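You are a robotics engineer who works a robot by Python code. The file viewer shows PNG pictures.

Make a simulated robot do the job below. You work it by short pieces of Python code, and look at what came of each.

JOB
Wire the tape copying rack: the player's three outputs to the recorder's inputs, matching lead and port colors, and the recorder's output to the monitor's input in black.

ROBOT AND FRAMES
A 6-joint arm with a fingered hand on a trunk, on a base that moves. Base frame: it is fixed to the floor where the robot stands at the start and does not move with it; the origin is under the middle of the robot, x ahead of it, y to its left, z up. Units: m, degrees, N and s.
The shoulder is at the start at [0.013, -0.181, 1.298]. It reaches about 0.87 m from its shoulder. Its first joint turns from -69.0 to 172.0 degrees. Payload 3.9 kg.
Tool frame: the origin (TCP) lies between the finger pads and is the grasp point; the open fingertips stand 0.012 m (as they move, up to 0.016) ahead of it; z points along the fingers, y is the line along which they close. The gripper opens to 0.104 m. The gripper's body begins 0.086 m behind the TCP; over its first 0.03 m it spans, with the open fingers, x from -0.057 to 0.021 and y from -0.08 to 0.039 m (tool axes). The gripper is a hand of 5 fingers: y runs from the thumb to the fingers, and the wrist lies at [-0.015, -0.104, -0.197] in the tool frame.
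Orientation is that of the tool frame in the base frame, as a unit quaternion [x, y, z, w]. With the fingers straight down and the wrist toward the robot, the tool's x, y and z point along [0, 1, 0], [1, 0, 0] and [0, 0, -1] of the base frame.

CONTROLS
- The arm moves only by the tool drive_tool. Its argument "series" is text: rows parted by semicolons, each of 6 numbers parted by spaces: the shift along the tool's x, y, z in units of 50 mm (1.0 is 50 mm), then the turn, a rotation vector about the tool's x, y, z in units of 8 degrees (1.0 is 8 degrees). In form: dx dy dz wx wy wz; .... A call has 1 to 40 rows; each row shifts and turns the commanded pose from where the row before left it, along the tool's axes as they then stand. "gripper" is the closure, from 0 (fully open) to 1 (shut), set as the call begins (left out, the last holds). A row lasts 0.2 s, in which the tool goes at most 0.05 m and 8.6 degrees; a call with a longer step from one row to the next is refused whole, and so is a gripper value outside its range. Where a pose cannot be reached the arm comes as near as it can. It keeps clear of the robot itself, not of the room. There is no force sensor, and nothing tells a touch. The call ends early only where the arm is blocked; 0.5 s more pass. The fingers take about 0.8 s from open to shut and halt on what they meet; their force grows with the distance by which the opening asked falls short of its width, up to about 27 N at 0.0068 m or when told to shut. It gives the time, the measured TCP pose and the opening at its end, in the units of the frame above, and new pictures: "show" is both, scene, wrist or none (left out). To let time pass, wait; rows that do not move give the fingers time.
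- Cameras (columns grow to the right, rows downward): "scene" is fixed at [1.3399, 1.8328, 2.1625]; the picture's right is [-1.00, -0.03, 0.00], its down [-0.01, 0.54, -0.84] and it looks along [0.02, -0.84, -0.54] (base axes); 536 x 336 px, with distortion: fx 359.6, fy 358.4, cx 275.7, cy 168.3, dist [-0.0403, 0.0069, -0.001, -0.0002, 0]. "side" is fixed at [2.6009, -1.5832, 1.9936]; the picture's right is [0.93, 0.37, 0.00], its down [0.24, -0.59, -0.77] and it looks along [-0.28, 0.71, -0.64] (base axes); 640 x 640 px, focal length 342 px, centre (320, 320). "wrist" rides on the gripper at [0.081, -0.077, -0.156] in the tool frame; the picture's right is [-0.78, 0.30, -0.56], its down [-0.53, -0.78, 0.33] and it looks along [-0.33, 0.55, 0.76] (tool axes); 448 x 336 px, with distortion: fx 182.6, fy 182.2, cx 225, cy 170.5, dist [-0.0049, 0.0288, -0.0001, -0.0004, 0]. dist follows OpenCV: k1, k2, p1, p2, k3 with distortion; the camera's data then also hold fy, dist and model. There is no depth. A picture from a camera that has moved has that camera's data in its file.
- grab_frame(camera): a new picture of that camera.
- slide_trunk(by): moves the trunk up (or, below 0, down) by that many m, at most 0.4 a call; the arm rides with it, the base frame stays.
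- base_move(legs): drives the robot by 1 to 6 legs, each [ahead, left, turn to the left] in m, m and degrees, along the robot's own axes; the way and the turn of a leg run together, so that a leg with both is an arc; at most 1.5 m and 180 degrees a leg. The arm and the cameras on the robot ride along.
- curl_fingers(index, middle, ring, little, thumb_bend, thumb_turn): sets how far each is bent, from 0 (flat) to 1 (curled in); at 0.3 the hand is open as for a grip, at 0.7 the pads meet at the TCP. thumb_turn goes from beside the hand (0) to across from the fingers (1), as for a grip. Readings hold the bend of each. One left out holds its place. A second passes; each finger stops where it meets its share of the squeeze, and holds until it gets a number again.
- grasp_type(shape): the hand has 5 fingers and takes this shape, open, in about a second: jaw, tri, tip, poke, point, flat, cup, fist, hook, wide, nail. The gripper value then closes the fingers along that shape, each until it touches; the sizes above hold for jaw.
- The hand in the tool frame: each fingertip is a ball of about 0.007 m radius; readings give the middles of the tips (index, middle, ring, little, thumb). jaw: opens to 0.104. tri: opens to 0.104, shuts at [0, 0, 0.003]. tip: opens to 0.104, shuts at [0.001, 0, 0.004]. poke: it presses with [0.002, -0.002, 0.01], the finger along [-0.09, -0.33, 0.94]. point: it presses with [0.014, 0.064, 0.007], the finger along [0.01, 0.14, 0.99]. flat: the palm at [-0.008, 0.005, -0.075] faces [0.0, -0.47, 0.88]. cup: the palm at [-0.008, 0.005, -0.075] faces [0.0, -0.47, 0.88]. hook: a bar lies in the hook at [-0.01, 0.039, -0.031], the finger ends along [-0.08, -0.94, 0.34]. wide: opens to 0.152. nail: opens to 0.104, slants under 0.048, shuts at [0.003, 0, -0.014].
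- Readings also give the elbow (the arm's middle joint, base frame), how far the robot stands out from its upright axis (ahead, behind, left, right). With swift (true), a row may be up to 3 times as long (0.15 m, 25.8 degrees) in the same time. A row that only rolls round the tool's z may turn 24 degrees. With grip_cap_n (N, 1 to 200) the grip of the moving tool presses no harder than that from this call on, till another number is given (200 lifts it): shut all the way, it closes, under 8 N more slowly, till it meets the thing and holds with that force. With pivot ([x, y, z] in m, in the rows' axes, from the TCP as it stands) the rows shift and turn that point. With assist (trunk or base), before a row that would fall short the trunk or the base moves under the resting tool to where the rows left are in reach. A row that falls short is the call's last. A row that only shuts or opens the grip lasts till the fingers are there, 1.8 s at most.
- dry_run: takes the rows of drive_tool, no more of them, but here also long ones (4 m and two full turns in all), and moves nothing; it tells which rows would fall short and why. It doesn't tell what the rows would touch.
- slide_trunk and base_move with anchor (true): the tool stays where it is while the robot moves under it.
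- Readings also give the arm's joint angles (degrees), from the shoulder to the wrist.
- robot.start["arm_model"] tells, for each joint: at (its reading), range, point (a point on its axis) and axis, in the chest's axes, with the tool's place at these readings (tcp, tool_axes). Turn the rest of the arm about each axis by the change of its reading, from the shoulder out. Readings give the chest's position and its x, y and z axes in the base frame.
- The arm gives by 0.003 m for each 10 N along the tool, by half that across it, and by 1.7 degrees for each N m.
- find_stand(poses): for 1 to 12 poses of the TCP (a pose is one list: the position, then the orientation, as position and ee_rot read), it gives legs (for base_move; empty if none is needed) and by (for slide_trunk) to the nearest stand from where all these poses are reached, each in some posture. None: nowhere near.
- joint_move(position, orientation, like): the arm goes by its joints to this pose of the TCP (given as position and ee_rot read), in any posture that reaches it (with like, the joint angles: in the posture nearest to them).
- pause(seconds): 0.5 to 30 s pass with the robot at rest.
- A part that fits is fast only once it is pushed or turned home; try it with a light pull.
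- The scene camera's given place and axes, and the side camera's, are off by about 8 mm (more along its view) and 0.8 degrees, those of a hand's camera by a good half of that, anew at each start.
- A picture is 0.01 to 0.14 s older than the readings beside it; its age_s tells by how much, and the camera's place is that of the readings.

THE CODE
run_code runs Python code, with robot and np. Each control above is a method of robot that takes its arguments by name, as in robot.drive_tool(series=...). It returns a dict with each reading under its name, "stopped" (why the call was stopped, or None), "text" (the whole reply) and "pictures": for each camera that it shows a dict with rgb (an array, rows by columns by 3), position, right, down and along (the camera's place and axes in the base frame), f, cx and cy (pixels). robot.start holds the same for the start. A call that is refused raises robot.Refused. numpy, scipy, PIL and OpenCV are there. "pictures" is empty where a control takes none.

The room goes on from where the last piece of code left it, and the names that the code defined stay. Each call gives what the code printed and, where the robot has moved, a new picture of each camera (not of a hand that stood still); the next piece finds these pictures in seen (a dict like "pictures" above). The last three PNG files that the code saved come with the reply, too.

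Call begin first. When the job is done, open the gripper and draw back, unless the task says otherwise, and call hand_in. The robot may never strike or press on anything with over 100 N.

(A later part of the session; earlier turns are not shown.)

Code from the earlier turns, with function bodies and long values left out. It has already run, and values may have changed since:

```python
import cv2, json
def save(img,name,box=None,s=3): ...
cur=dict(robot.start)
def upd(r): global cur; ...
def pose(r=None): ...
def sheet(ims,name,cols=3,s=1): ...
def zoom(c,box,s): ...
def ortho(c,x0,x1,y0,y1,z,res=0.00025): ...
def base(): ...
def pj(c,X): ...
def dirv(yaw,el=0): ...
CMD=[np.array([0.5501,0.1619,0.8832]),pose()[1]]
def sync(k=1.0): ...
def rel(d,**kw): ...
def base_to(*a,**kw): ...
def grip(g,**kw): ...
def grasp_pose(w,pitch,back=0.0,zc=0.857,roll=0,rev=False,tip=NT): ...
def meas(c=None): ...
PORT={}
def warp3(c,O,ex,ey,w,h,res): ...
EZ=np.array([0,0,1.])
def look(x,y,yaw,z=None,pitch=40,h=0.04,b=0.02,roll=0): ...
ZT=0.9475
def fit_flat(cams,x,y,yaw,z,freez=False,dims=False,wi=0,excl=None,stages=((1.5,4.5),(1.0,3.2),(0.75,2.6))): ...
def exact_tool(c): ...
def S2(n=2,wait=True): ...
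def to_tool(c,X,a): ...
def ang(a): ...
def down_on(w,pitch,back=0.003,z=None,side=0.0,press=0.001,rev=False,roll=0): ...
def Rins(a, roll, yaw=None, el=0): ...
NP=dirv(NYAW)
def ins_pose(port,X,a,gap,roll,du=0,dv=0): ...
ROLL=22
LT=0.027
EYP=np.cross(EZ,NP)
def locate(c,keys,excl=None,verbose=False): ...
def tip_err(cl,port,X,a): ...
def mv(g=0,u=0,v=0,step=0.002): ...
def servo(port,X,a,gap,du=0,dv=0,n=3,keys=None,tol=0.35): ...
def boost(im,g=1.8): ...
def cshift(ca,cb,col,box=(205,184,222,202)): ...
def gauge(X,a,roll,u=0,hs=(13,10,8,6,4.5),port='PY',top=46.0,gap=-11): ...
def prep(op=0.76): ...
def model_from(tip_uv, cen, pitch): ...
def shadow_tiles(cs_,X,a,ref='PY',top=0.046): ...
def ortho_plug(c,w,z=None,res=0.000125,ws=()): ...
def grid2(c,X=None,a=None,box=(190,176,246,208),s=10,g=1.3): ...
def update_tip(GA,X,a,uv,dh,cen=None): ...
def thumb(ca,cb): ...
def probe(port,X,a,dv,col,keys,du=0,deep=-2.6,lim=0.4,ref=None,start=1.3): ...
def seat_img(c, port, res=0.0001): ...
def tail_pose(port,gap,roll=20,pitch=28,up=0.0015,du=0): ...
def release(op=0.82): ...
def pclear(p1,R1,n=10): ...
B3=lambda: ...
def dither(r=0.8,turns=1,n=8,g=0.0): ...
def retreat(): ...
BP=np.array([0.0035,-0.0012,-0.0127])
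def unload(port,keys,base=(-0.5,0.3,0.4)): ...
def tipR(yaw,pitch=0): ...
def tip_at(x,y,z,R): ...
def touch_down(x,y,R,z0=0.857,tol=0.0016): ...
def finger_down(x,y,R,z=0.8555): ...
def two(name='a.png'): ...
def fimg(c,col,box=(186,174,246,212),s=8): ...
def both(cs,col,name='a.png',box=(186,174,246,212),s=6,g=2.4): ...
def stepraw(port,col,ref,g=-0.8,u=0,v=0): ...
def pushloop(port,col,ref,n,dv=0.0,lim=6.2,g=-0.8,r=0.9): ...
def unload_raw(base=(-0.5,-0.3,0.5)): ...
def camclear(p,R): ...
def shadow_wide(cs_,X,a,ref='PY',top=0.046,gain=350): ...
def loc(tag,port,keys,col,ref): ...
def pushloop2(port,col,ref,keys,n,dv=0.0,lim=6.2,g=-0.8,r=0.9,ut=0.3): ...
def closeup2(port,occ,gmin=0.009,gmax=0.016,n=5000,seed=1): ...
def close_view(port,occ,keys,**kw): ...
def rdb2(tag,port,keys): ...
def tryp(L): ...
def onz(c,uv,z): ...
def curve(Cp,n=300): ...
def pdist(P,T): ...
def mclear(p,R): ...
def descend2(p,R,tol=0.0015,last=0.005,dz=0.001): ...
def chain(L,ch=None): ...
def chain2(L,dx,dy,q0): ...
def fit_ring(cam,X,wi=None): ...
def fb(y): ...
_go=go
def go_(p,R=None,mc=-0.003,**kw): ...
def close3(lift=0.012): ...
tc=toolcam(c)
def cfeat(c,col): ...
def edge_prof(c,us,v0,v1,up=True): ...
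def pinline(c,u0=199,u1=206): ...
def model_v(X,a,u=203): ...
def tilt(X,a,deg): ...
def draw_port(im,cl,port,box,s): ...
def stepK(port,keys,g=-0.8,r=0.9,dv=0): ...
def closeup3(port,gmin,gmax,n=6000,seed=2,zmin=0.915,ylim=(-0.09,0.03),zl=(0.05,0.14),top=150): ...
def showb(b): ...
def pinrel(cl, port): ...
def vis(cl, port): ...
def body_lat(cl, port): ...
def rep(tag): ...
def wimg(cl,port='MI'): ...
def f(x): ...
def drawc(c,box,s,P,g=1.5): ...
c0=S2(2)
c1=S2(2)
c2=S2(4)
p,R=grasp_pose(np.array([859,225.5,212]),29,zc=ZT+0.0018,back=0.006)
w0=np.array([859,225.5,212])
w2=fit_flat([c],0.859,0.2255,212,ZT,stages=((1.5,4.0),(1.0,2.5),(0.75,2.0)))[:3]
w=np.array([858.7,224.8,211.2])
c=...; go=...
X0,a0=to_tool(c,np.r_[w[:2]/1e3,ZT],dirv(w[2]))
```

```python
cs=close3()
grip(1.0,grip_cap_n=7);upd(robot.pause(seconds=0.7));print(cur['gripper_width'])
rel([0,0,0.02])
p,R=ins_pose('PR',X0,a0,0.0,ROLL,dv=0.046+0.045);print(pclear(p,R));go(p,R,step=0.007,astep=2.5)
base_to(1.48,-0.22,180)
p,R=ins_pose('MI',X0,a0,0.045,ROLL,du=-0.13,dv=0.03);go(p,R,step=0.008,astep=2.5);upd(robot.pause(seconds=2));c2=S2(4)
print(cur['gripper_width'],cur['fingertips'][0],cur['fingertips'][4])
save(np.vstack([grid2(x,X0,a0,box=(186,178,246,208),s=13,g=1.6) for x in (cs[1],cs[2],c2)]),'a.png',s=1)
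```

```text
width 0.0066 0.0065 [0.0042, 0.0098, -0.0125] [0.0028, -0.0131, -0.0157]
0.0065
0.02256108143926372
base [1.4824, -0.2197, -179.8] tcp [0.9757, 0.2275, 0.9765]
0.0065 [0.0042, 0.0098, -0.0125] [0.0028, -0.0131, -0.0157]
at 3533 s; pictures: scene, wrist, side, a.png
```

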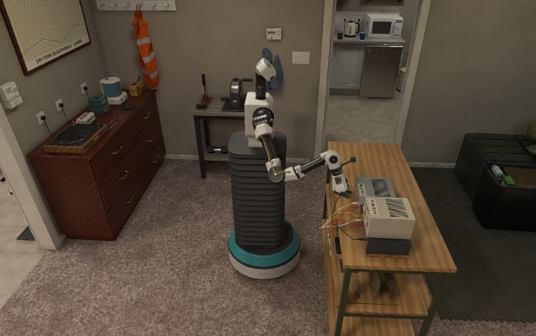

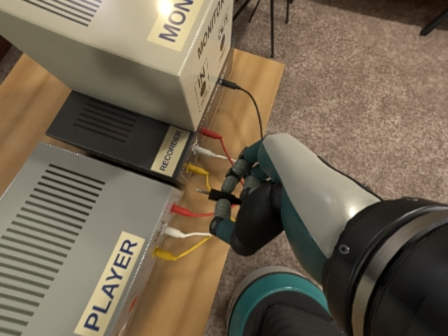

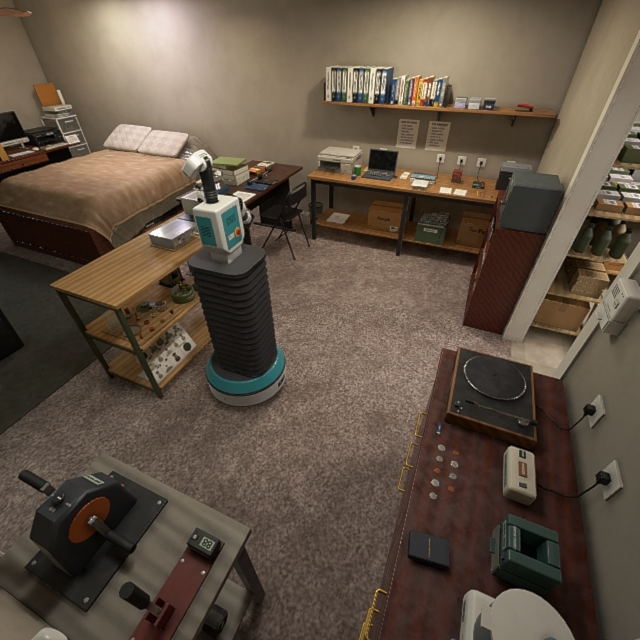

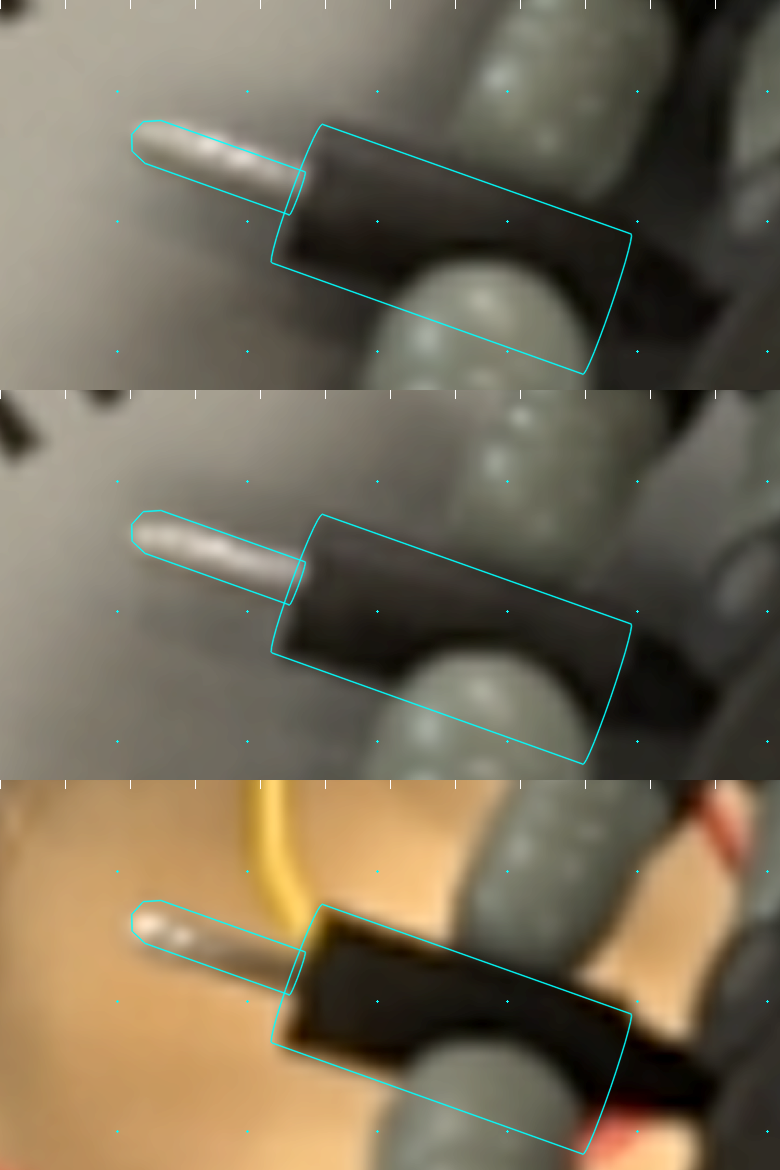

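```python
cen=X0-a0*0.0004+np.array([0,0.0005,0]);XT,aT=model_from((196.3,189.0),cen,26.2)
base_to(1.47,-0.28,180)
p,R=ins_pose('PY',XT,aT,0.01,ROLL,dv=0.046+0.04);go(p,R,step=0.008,astep=2.5)
GA=gauge(XT,aT,ROLL,hs=(13,11,9,8,7,6),gap=-10);print(cur['gripper_width'],cur['fingertips'][0],cur['fingertips'][4])
tl=shadow_tiles(GA,XT,aT)
save(np.vstack([cv2.resize(np.hstack(tl),None,fx=1.5,fy=1.5,interpolation=cv2.INTER_CUBIC)[:,:1600],cv2.resize(np.hstack([grid2(GA[-1],XT,aT,box=(190,178,246,208),s=14,g=1.6),grid2(GA[-1],None,None,box=(190,178,246,208),s=14,g=1.3)]),(1600,428))]),'a.png',s=1)
```

```text
len 26.928890357261608 (np.float64(26.2), np.float64(-2.27))
base [1.4725, -0.2799, -179.5] tcp [0.9781, 0.2174, 1.0116]
0.0063 [0.0042, 0.0098, -0.0125] [0.0028, -0.0131, -0.0157]
at 3545 s; pictures: scene, wrist, side, a.png
```

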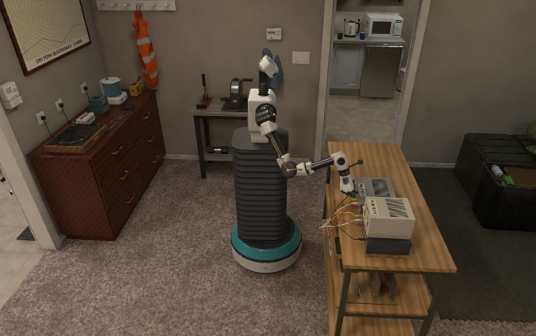

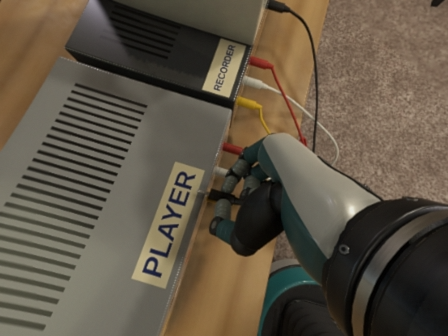

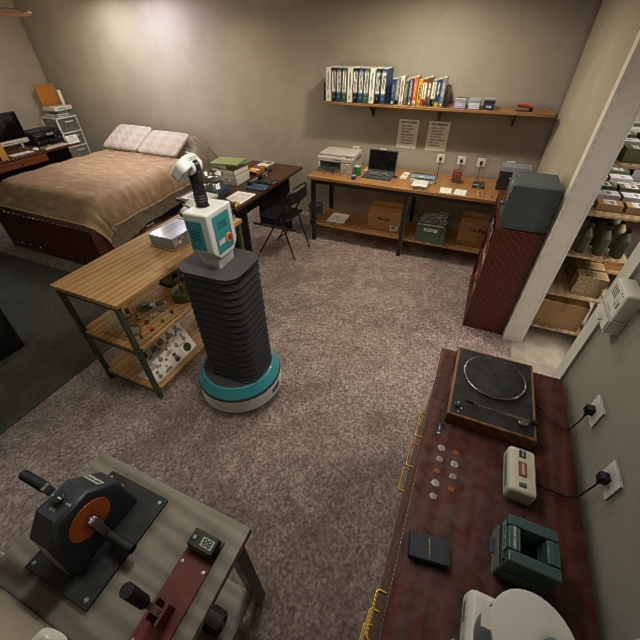

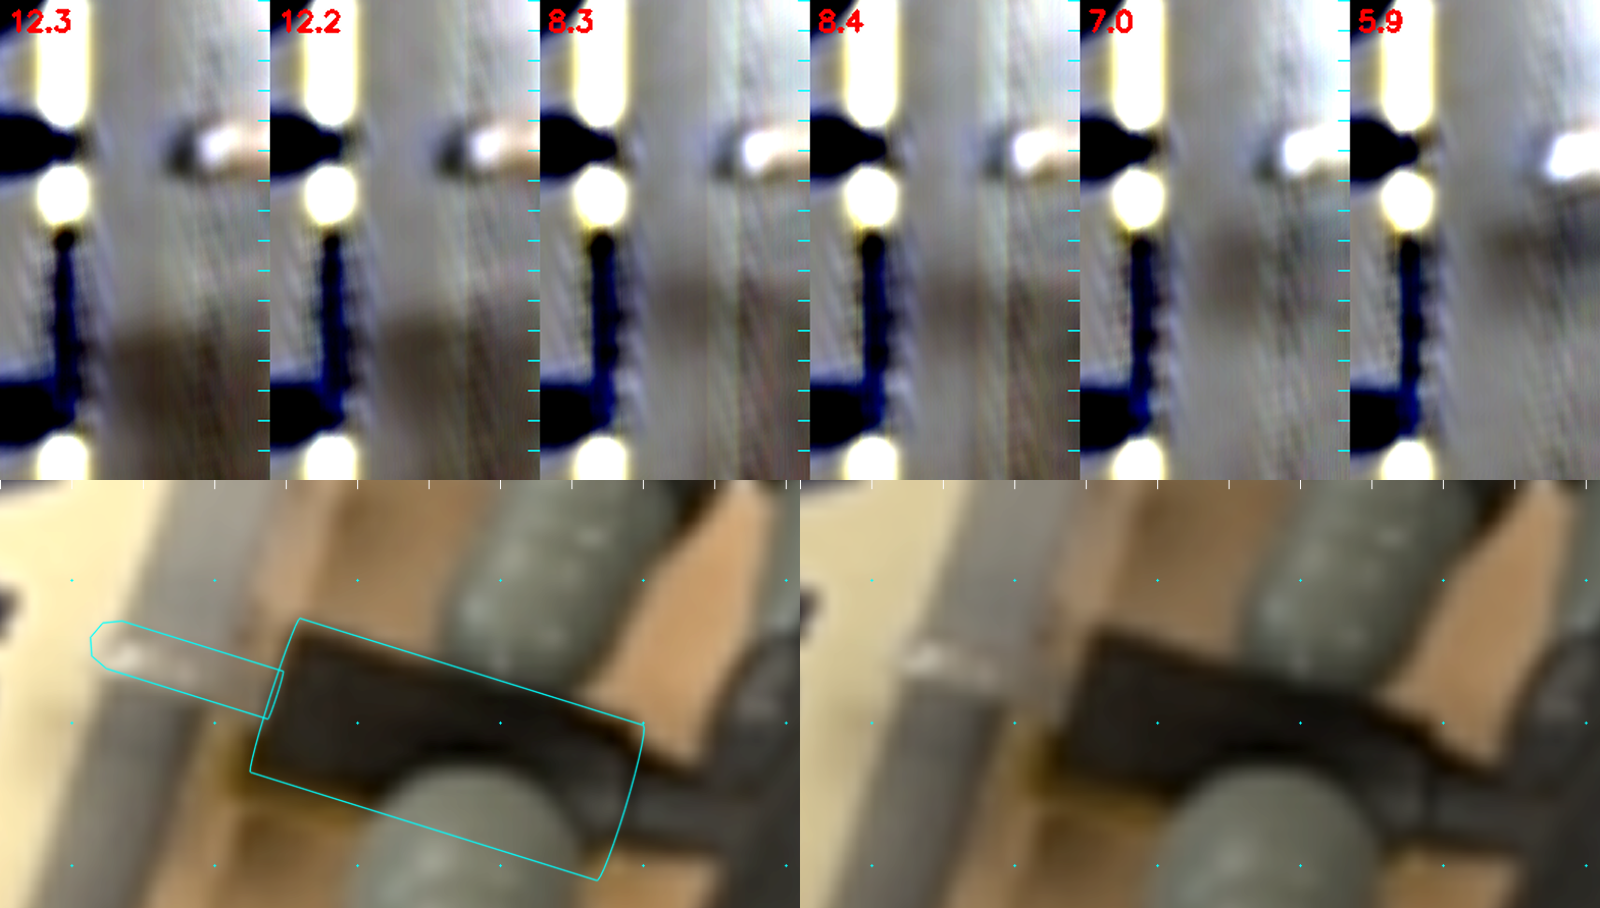

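```python
X,a=update_tip(GA,XT,aT,(196.5,189.65),0.6,cen+np.array([0,-0.0004,0]))
refg=GA[-1];Xg,ag=X.copy(),a.copy()
rel([0,0,0.014]);mv(35,0,15);mv(30,0,20)
base_to(1.50,-0.045,180);print(base(),pose()[0],cur['gripper_width'],cur['fingertips'][0])
p,R=ins_pose('MI',X,a,0.03,ROLL);chain([(p,R),ins_pose('MI',X,a,-0.012,ROLL)]);print(mclear(*ins_pose('MI',X,a,-0.012,ROLL)))
go(p,R,step=0.008,astep=2.5);c2=S2(4)
p,R=ins_pose('MI',X,a,0.011,ROLL);go(p,R,step=0.004);c3=S2(4)
BOX=(203,182,221,200)
print(cshift(refg,c2,'K',BOX),cshift(refg,c3,'K',BOX),pinline(c2),pinline(c3),model_v(X,a))
for x in (c2,c3): locate(x,['MI','MO'],verbose=True)
save(np.vstack([grid2(x,X,a,box=(176,178,246,208),s=14,g=1.5) for x in (refg,c2,c3)]),'a.png',s=1)
```

```text
tip [29.362  -2.4944  1.3443] len 26.427306612841093 (np.float64(25.5), np.float64(-3.11))
base [1.4929, -0.0441, -179.7] tcp [1.0255, 0.4099, 0.9855]
[   1.4929   -0.0441 -179.7   ] [1.0248 0.4085 0.9846] 0.0063 [0.0042, 0.0098, -0.0125]
[0.982 0.411 0.981] (array([  26.,   33.,    0.,   98.,   15., -104.,  105.]), np.float64(0.091)) 11.01 0.043
[0.94  0.413 0.981] (array([  34.,   28.,    0.,   86.,    8., -100.,  100.]), np.float64(0.106)) 11.57 0.001
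(np.float64(0.0012), array([ 0.024, -0.06 , -0.03 ]))
[0.596 0.278] [0.562 0.216] (np.float64(191.83207658000038), np.float64(0.33336879964282645)) (np.float64(191.94702577609203), np.float64(0.3850873356473062)) 191.62493309561944
corr [-0.02 -0.35  0.83 -0.23  0.18 -0.66] {'MI': [-0.17, 0.06], 'MO': [0.19, -0.05]}
corr [-0.02 -0.25  0.12 -0.35  0.05 -0.97] {'MI': [-0.18, -0.0], 'MO': [0.2, 0.02]}
at 3563 s; pictures: scene, wrist, side, a.png
```

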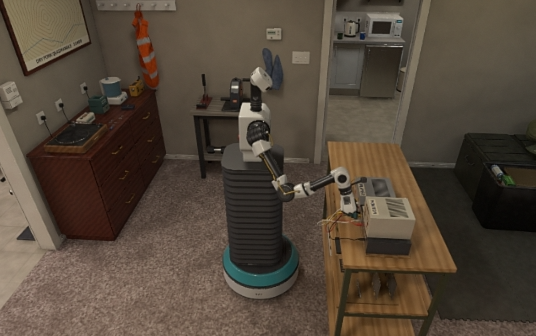

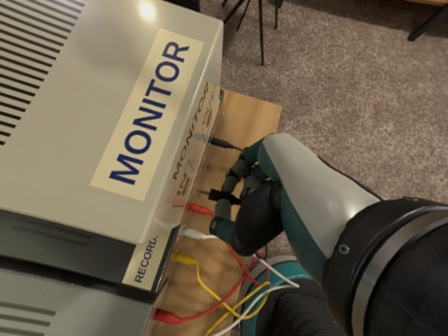

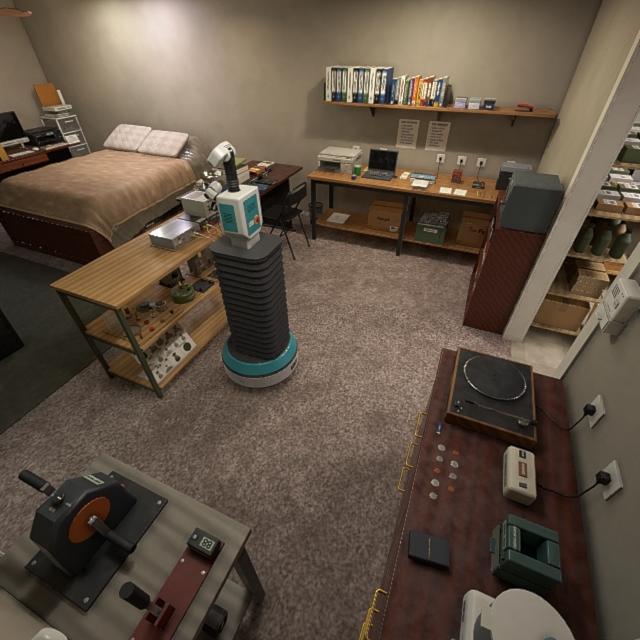

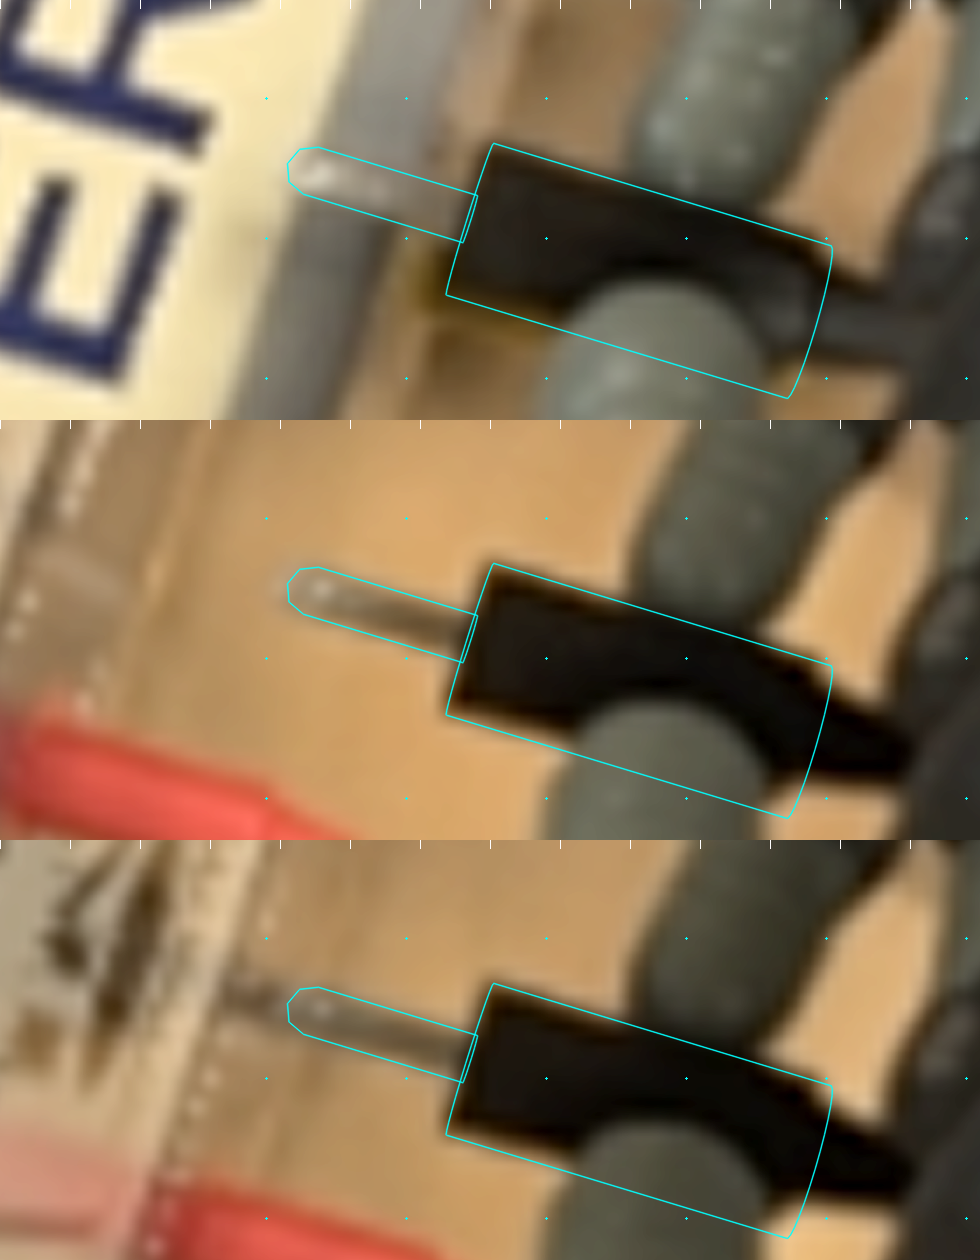

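```python
R=Rins(tilt(X,a,-1.3)[1],ROLL);p=PORT['MI']+NP*0.008-R@(X+a*LT);print('plug elevation',np.degrees(np.arcsin((R@a)[2])).round(2));go(p,R,step=0.003,astep=1.5)
keys=['MI']
cl=servo('MI',X,a,4,keys=keys);ref=cl;print('free offset',((CMD[0]-exact_tool(cl)[0])@B3()*1e3).round(1),vis(cl,'MI'))
ok,out=probe('MI',X,a,0.0,'K',keys,ref=ref,deep=-2.6,lim=0.6);print(ok,[body_lat(x,'MI') for x in out],((CMD[0]-exact_tool(out[-1])[0])@B3()*1e3).round(1),cur['gripper_width'])
sheet([wimg(x) for x in [ref]+out[-5:]],'a.png',3)
```

```text
plug elevation 1.2
tip gap,u,v [ 7.23  0.39 -0.57]
tip gap,u,v [ 5.33 -1.01  1.64]
tip gap,u,v [ 4.07  1.22 -0.28]
tip gap,u,v [ 3.07 -0.48 -1.3 ]
free offset [-0.2  0.5  0.3] 16.5
  pre  [ 2.18  0.71 -0.25] plug [0. 0.] thumb [0. 0.]
  pre  [ 1.2  -0.3   0.97] plug [0. 0.] thumb [0. 0.]
  pre  [ 1.29  0.07 -0.48] plug [-0.05 -0.01] thumb [0. 0.]
  hand [ 0.05 -0.27 -1.57] plug [-0.05 -0.01] thumb [0. 0.]
  hand [-0.9  -0.19 -0.47] plug [0. 0.] thumb [-0.05  0.  ]
  hand [-0.8  -0.17 -0.58] plug [0. 0.] thumb [-0.05  0.  ]
  hand [-1.81  0.25  0.93] plug [0. 0.] thumb [-0.05  0.05]
  hand [-2.64  0.19  0.79] plug [0.19 0.06] thumb [-0.05  0.  ]
True [(np.float64(15.6), np.float64(0.7)), (np.float64(14.6), np.float64(-0.25)), (np.float64(14.7), np.float64(0.05)), (np.float64(13.5), np.float64(-0.4)), (np.float64(12.6), np.float64(-0.2)), (np.float64(12.6), np.float64(-0.2)), (np.float64(11.6), np.float64(0.35)), (np.float64(11.0), np.float64(0.25))] [-1.   0.1 -0.5] 0.0063
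at 3575 s; pictures: scene, wrist, side, a.png
```

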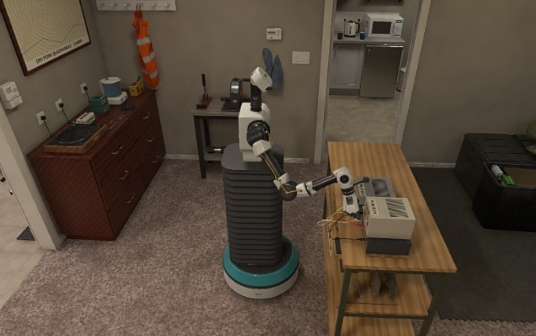

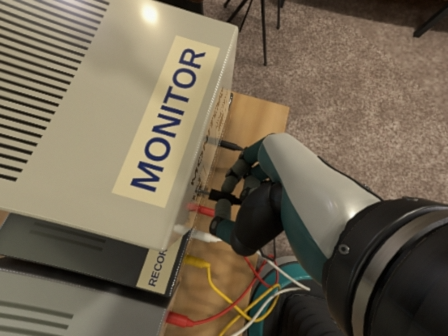

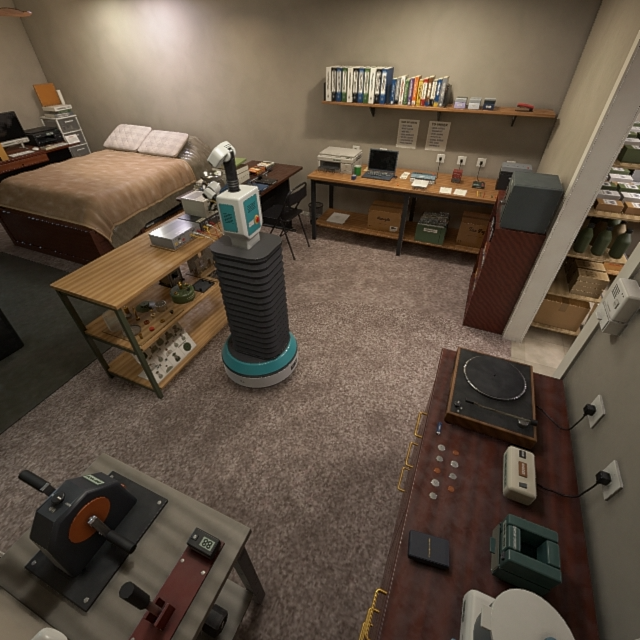

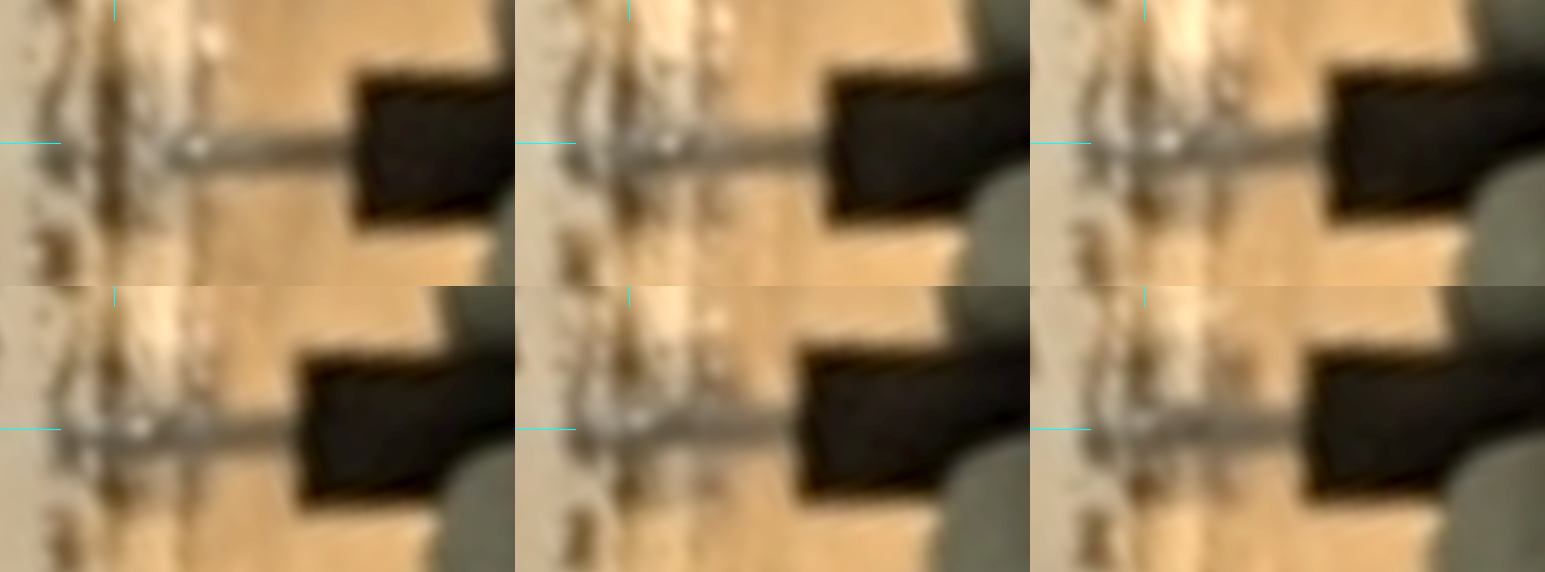

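```python
r0=ref
def rep2(tag):
    c=S2(3);cl=locate(c,keys);d=(CMD[0]-exact_tool(c)[0])@B3()*1e3;v_,l_=body_lat(cl,'MI');e=tip_err(cl,'MI',X,a)
    print(tag,'hand',e.round(1),'show %.1f lat %.1f'%(v_,l_),'cmd-raw',d.round(1),'plug',cshift(ref,cl,'K',BOX).round(2),'thumb',thumb(ref,cl).round(2),cur['gripper_width'],np.array(cur['fingertips'])[[0,4]].round(4).tolist());return cl,e,d,v_,l_
mv(0,0,-0.8)
grip(1.0,grip_cap_n=12);upd(robot.pause(seconds=0.6));T=[rep2('12')[0]]
for i in range(3):
    mv(-0.9,0,0);cl,e,d,v_,l_=rep2(i);T.append(cl)
    if cur['gripper_width']<0.0033 or d[0]<-3.2: break
sheet([wimg(x) for x in T],'a.png',2)
```

```text
12 hand [-2.4  0.  -0.2] show 11.1 lat -0.4 cmd-raw [-1.9 -0.3 -0.3] plug [ 0.03 -0.46] thumb [-0.15  0.6 ] 0.0054 [[0.0037, 0.0079, -0.0143], [0.0028, -0.0131, -0.0157]]
0 hand [-3.8  0.2 -0.1] show 10.3 lat 0.0 cmd-raw [-1.1 -0.1 -0.3] plug [ 0.36 -0.16] thumb [-0.1  0.4] 0.0054 [[0.0037, 0.0079, -0.0143], [0.0028, -0.0131, -0.0157]]
1 hand [-3.9  0.5 -1.4] show 10.0 lat 0.1 cmd-raw [-2.3 -0.5  0.9] plug [ 0.18 -0.26] thumb [-0.25  0.35] 0.0047 [[0.0037, 0.0079, -0.0143], [0.0028, -0.0131, -0.0157]]
2 hand [-4.3  0.2 -0.4] show 9.8 lat -0.2 cmd-raw [-2.3 -0.9 -0.2] plug [ 0.34 -0.27] thumb [-0.15  0.4 ] 0.0047 [[0.0037, 0.0079, -0.0143], [0.0028, -0.0131, -0.0157]]
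at 3581 s; pictures: scene, wrist, side, a.png
```

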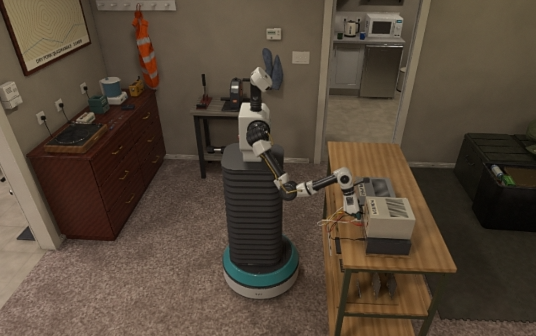

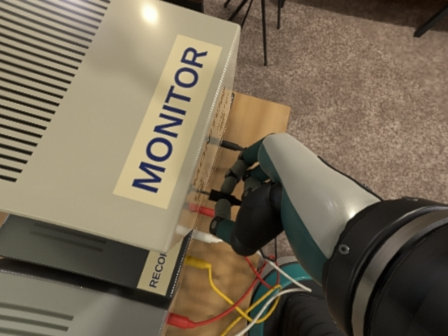

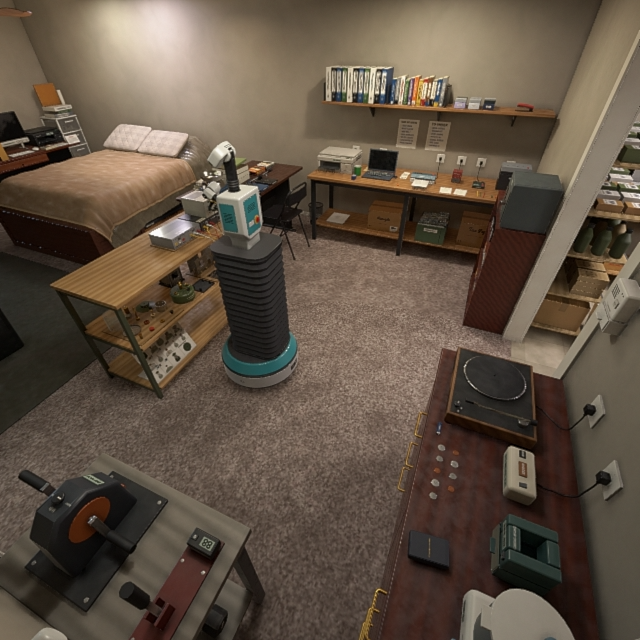

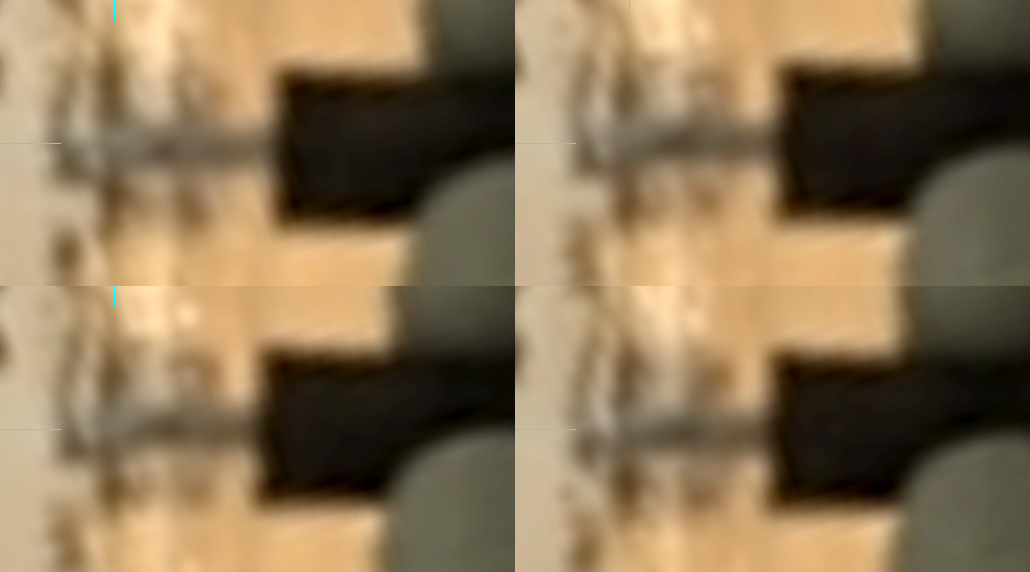

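```python
grip(1.0,grip_cap_n=22);upd(robot.pause(seconds=0.6));T=[rep2('22')[0]]
for i in range(4):
    if cur['gripper_width']<0.0032: break
    mv(-0.8,0.1,0);cl,e,d,v_,l_=rep2(i);T.append(cl)
    if d[0]<-4.2: break
sheet([wimg(x) for x in T],'a.png',3)
```

```text
22 hand [-4.7 -0.8 -0.7] show 9.5 lat -0.8 cmd-raw [-1.8  1.   0.3] plug [0.36 0.  ] thumb [-0.2   0.45] 0.0043 [[0.0037, 0.0079, -0.0143], [0.0028, -0.0131, -0.0157]]
0 hand [-5.  -0.6 -0.6] show 9.2 lat -0.5 cmd-raw [-2.3  1.4  0.2] plug [0.38 0.11] thumb [-0.25  0.4 ] 0.0043 [[0.0037, 0.0079, -0.0143], [0.0028, -0.0131, -0.0157]]
1 hand [-7.2 -0.1  0.1] show 6.9 lat 0.0 cmd-raw [-1.6  0.6 -0.6] plug [0.21 0.01] thumb [-0.25  0.4 ] 0.0043 [[0.0037, 0.0079, -0.0143], [0.0028, -0.0131, -0.0157]]
2 hand [-7.2 -0.1 -0. ] show 6.7 lat 0.0 cmd-raw [-2.2  0.6 -0.4] plug [0.21 0.01] thumb [-0.25  0.4 ] 0.0043 [[0.0037, 0.0079, -0.0143], [0.0028, -0.0131, -0.0157]]
3 hand [-7.5 -0.5  0.2] show 6.5 lat -0.5 cmd-raw [-2.8  0.4 -0.7] plug [ 0.23 -0.09] thumb [-0.2  0.4] 0.0043 [[0.0037, 0.0079, -0.0143], [0.0028, -0.0131, -0.0157]]
at 3587 s; pictures: scene, wrist, side, a.png
```

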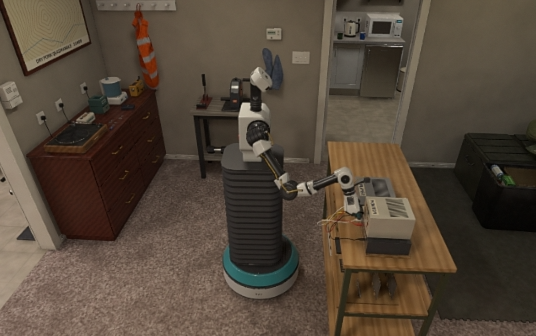

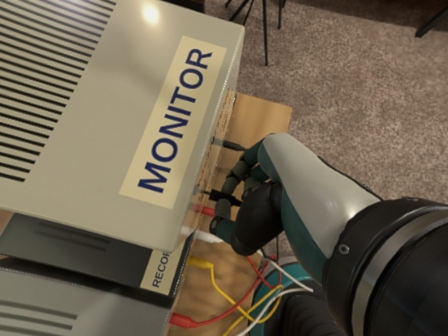

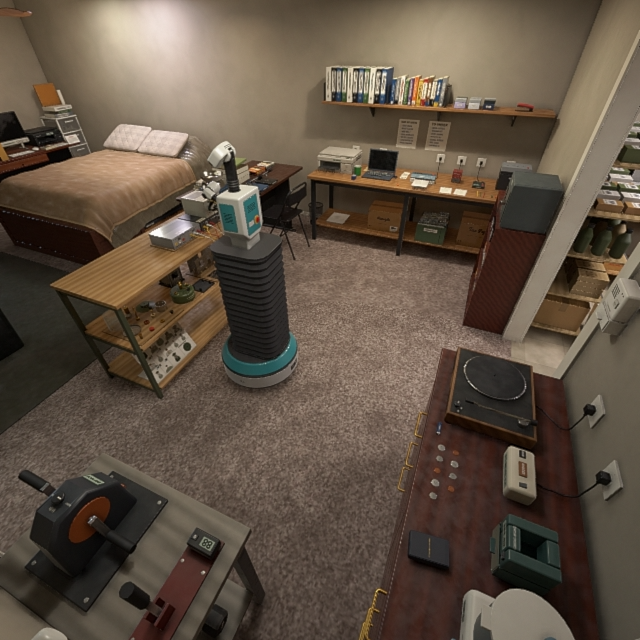

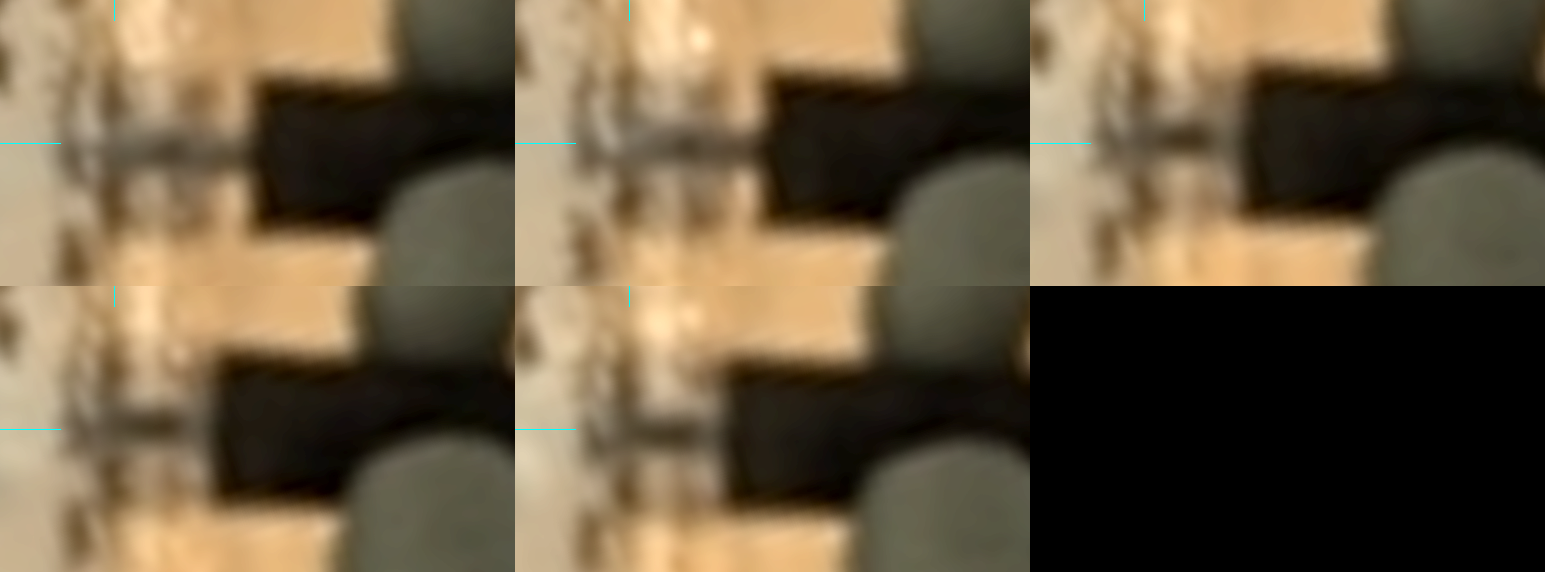

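```python
T=[]
for i in range(8):
    if cur['gripper_width']<0.0032: break
    if d[0]<-3.9: dither(0.8,2,8,-0.5)
    else: mv(-0.8,0,0.05)
    try: cl,e,d,v_,l_=rep2(i)
    except Exception as ex: print('measure failed',ex);T.append(S2(3));break
    T.append(cl)
    if d[0]<-5.6 or e[0]<-13.6: break
sheet([wimg(x) for x in T[-6:]],'a.png',3)
```

```text
0 hand [-7.6 -0.6  0.3] show 6.2 lat -0.7 cmd-raw [-3.5  0.4 -0.8] plug [ 0.19 -0.1 ] thumb [-0.2  0.4] 0.0043 [[0.0037, 0.0079, -0.0143], [0.0028, -0.0131, -0.0157]]
1 hand [-9.   0.1  0.1] show 5.3 lat -0.1 cmd-raw [-3.3  1.6 -0.4] plug [ 0.34 -0.27] thumb [0.   0.45] 0.0042 [[0.0031, 0.0065, -0.0142], [0.0028, -0.0131, -0.0157]]
2 hand [-8.9  0.1  0.1] show 5.3 lat -0.1 cmd-raw [-4.1  1.6 -0.3] plug [ 0.34 -0.27] thumb [0.   0.45] 0.0042 [[0.0031, 0.0065, -0.0142], [0.0028, -0.0131, -0.0157]]
3 hand [-9.2  0.3  0.3] show 5.1 lat 0.1 cmd-raw [-3.3  1.5 -0.6] plug [ 0.45 -0.13] thumb [0.2 0.3] 0.0041 [[0.0037, 0.0076, -0.0131], [0.0028, -0.0131, -0.0157]]
4 hand [-12.4   0.5   0.6] show 2.0 lat 0.3 cmd-raw [-3.   0.8 -0.9] plug [ 0.55 -0.1 ] thumb [0.25 0.35] 0.0041 [[0.0037, 0.0076, -0.0131], [0.0034, -0.0119, -0.0148]]
5 hand [-14.6   0.2   0.4] show 0.1 lat -0.1 cmd-raw [-3.4  1.  -0.6] plug [ 0.94 -0.19] thumb [0.5 0.4] 0.0041 [[0.0037, 0.0076, -0.0131], [0.0024, -0.0117, -0.0149]]
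at 3596 s; pictures: scene, wrist, side, a.png
```

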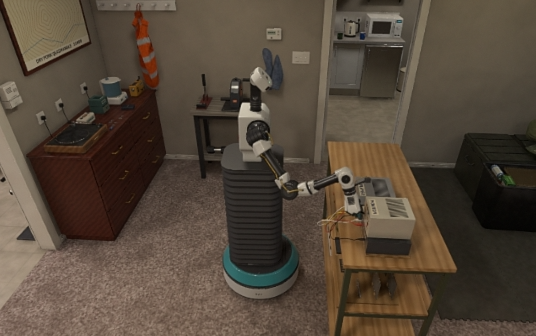

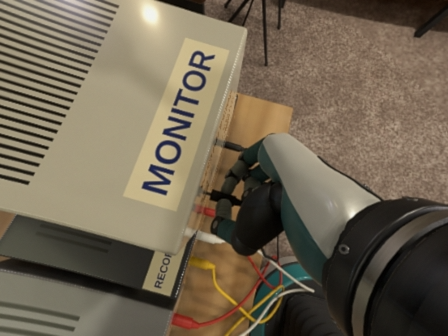

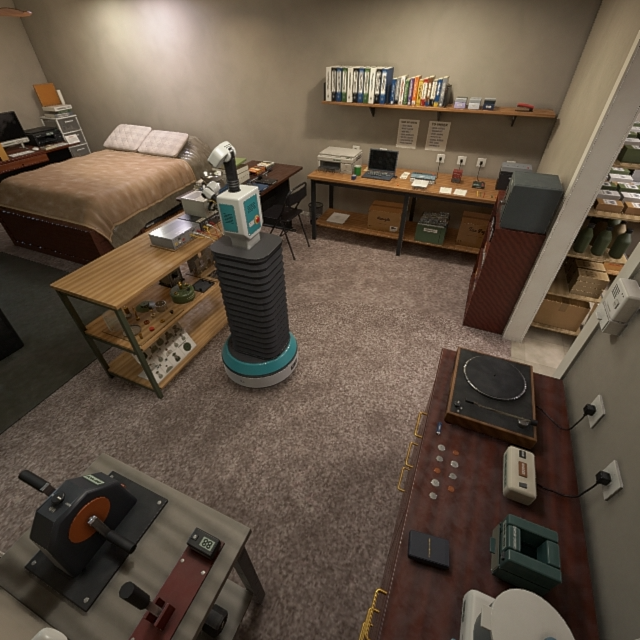

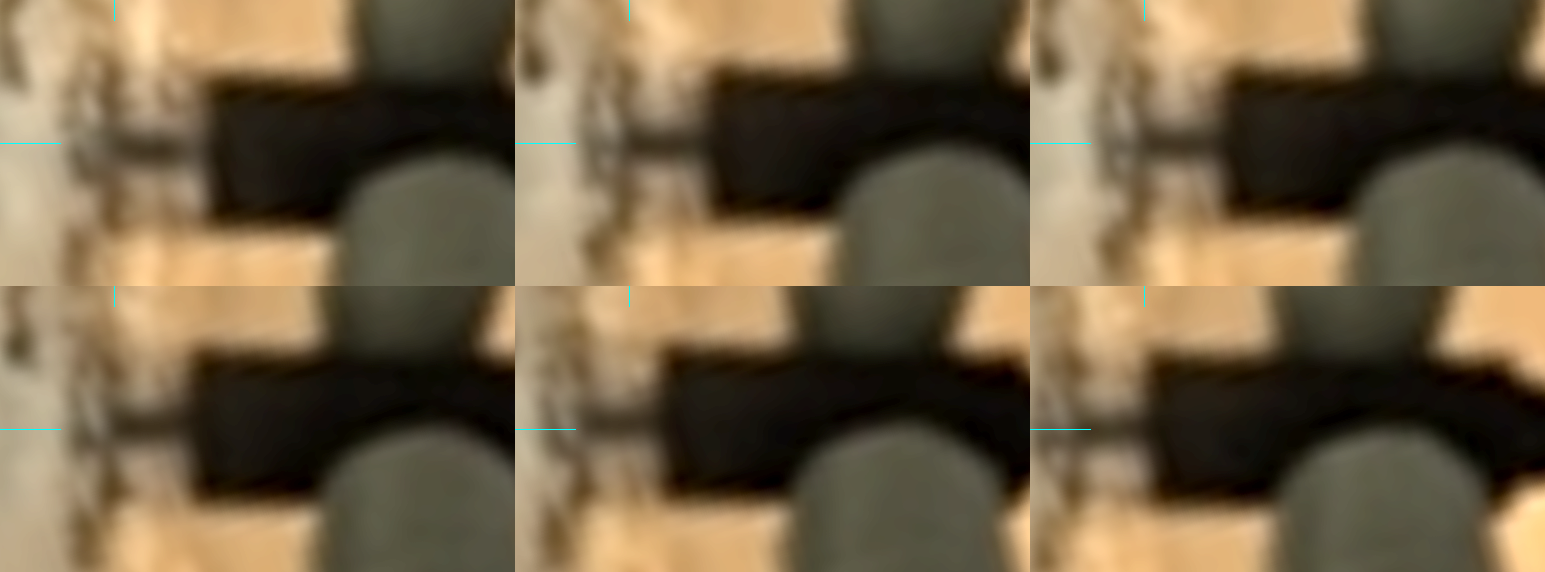

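```python
def rawcam(cl):
    return cl
def top_ortho(c,res=0.0002):
    O=PORT['MI']-NP*0.028+EYP*0.04;O=np.r_[O[:2],1.078]
    return warp3(c,O,NP,EYP,0.07,0.14,res).astype(np.float32).mean(2)
def tshift(ca,cb,res=0.0002):
    A,B=top_ortho(ca,res),top_ortho(cb,res);m=cv2.matchTemplate(B,A[60:-60,50:-70],cv2.TM_CCOEFF_NORMED);j,i=np.unravel_index(m.argmax(),m.shape)
    sub=lambda a_,b_,c_:0.5*(a_-c_)/(a_-2*b_+c_)
    return np.array([(i+sub(*m[j,i-1:i+2])-50)*res*1e3,-(j+sub(*m[j-1:j+2,i])-60)*res*1e3]).round(2),round(float(m.max()),3)
cn=S2(4)
print('now raw vs located ref',tshift(ref,cn),'hand raw',tip_err(cn,'MI',X,a).round(1))
for x in T: print(tshift(ref,x),tip_err(x,'MI',X,a).round(1))
save(np.hstack([boost(zoom(cn,(186,176,236,208),14),1.8),boost(zoom(T[3],(186,176,236,208),14),1.8)]),'a.png',s=1)
```

```text
now raw vs located ref (array([-1.54, -0.35]), 0.951) hand raw [-10.3  -0.8  -0. ]
(array([-1.43,  0.27]), 0.945) [-7.6 -0.6  0.3]
(array([-1.39,  0.54]), 0.953) [-9.   0.1  0.1]
(array([-1.36,  0.58]), 0.954) [-8.9  0.1  0.1]
(array([-1.53,  0.84]), 0.94) [-9.2  0.3  0.3]
(array([-4.73,  1.01]), 0.924) [-12.4   0.5   0.6]
(array([-6.31,  0.38]), 0.941) [-14.6   0.2   0.4]
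at 3596 s; pictures: scene, wrist, side, a.png
```

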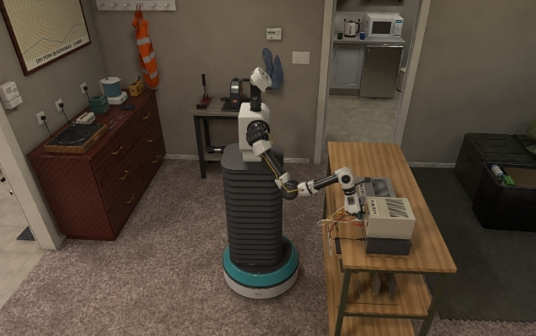

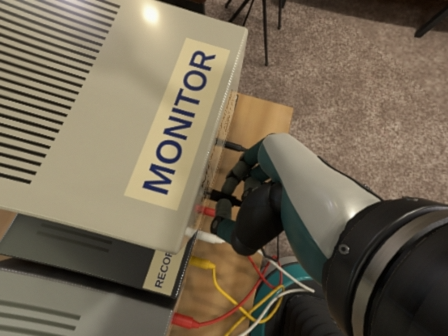

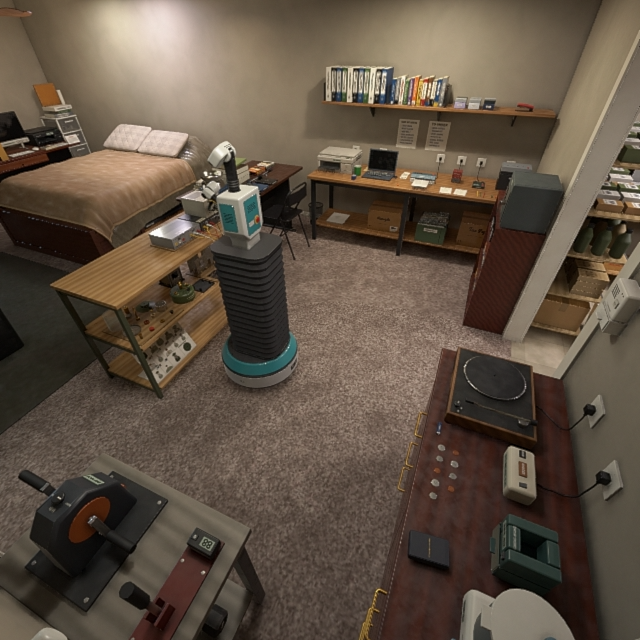

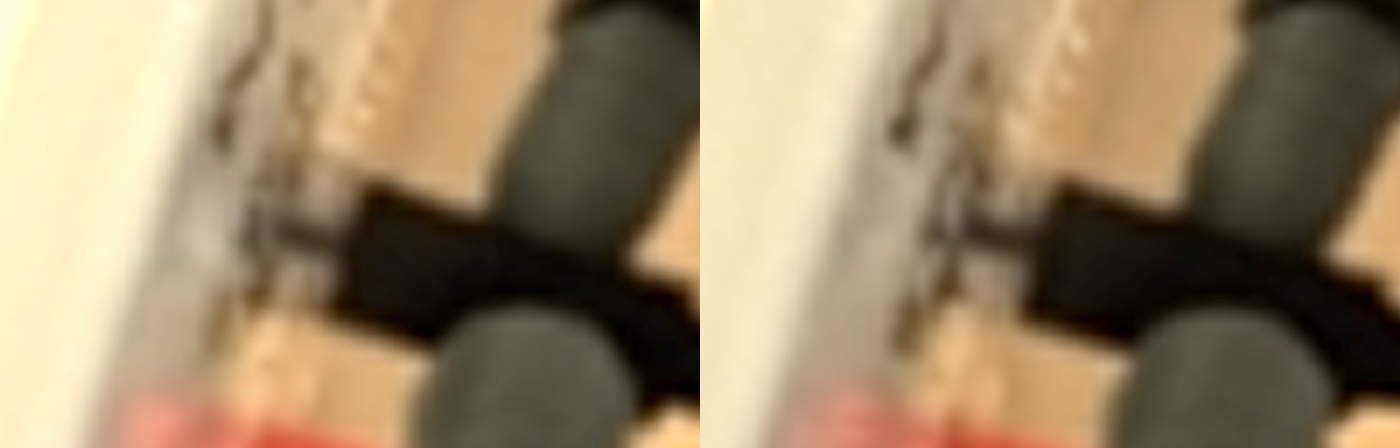

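```python
unload_raw(base=(-0.3,0.3,0.0));grip(1.0,grip_cap_n=8);release(0.79);upd(robot.pause(seconds=0.5));print((meas()[0]-CMD[0]).round(4))
mv(5,0,0);c1=S2(3);up=-CMD[1][:,2];rel(up*0.012+EZ*0.008+NP*0.008);sync()
prep(0.78)
R=tail_pose('MI',0.025,roll=20,pitch=33)[1];p=PORT['MI']+NP*0.025-R@BP
V=[]
go(p-R[:,2]*0.03+NP*0.03+EZ*0.003,R,step=0.006,astep=2);V.append(S2(4))
go(p-R[:,2]*0.022+NP*0.012+EZ*0.003,R,step=0.006,astep=2);V.append(S2(4))
for x in V: cl=locate(x,['MO','MI'],verbose=True);print(tshift(ref,x))
save(np.vstack([grid2(V[0],None,None,box=(140,176,230,226),s=9,g=1.6),cv2.resize(boost(seat_img(cl,'MI'),1.7),(810,463))]),'a.png',s=1)
```

```text
[ 0.0015 -0.0003 -0.0002]
corr [-0.38 -0.07  0.64 -0.14  0.77 -0.58] {'MO': [0.18, -0.03], 'MI': [-0.29, 0.02]}
(array([5.19, 0.83]), 0.868)
corr [-0.56 -0.43  0.53 -0.47  0.79 -0.45] {'MO': [0.17, -0.03], 'MI': [-0.36, 0.04]}
(array([3.84, 0.97]), 0.849)
at 3608 s; pictures: scene, wrist, side, a.png
```

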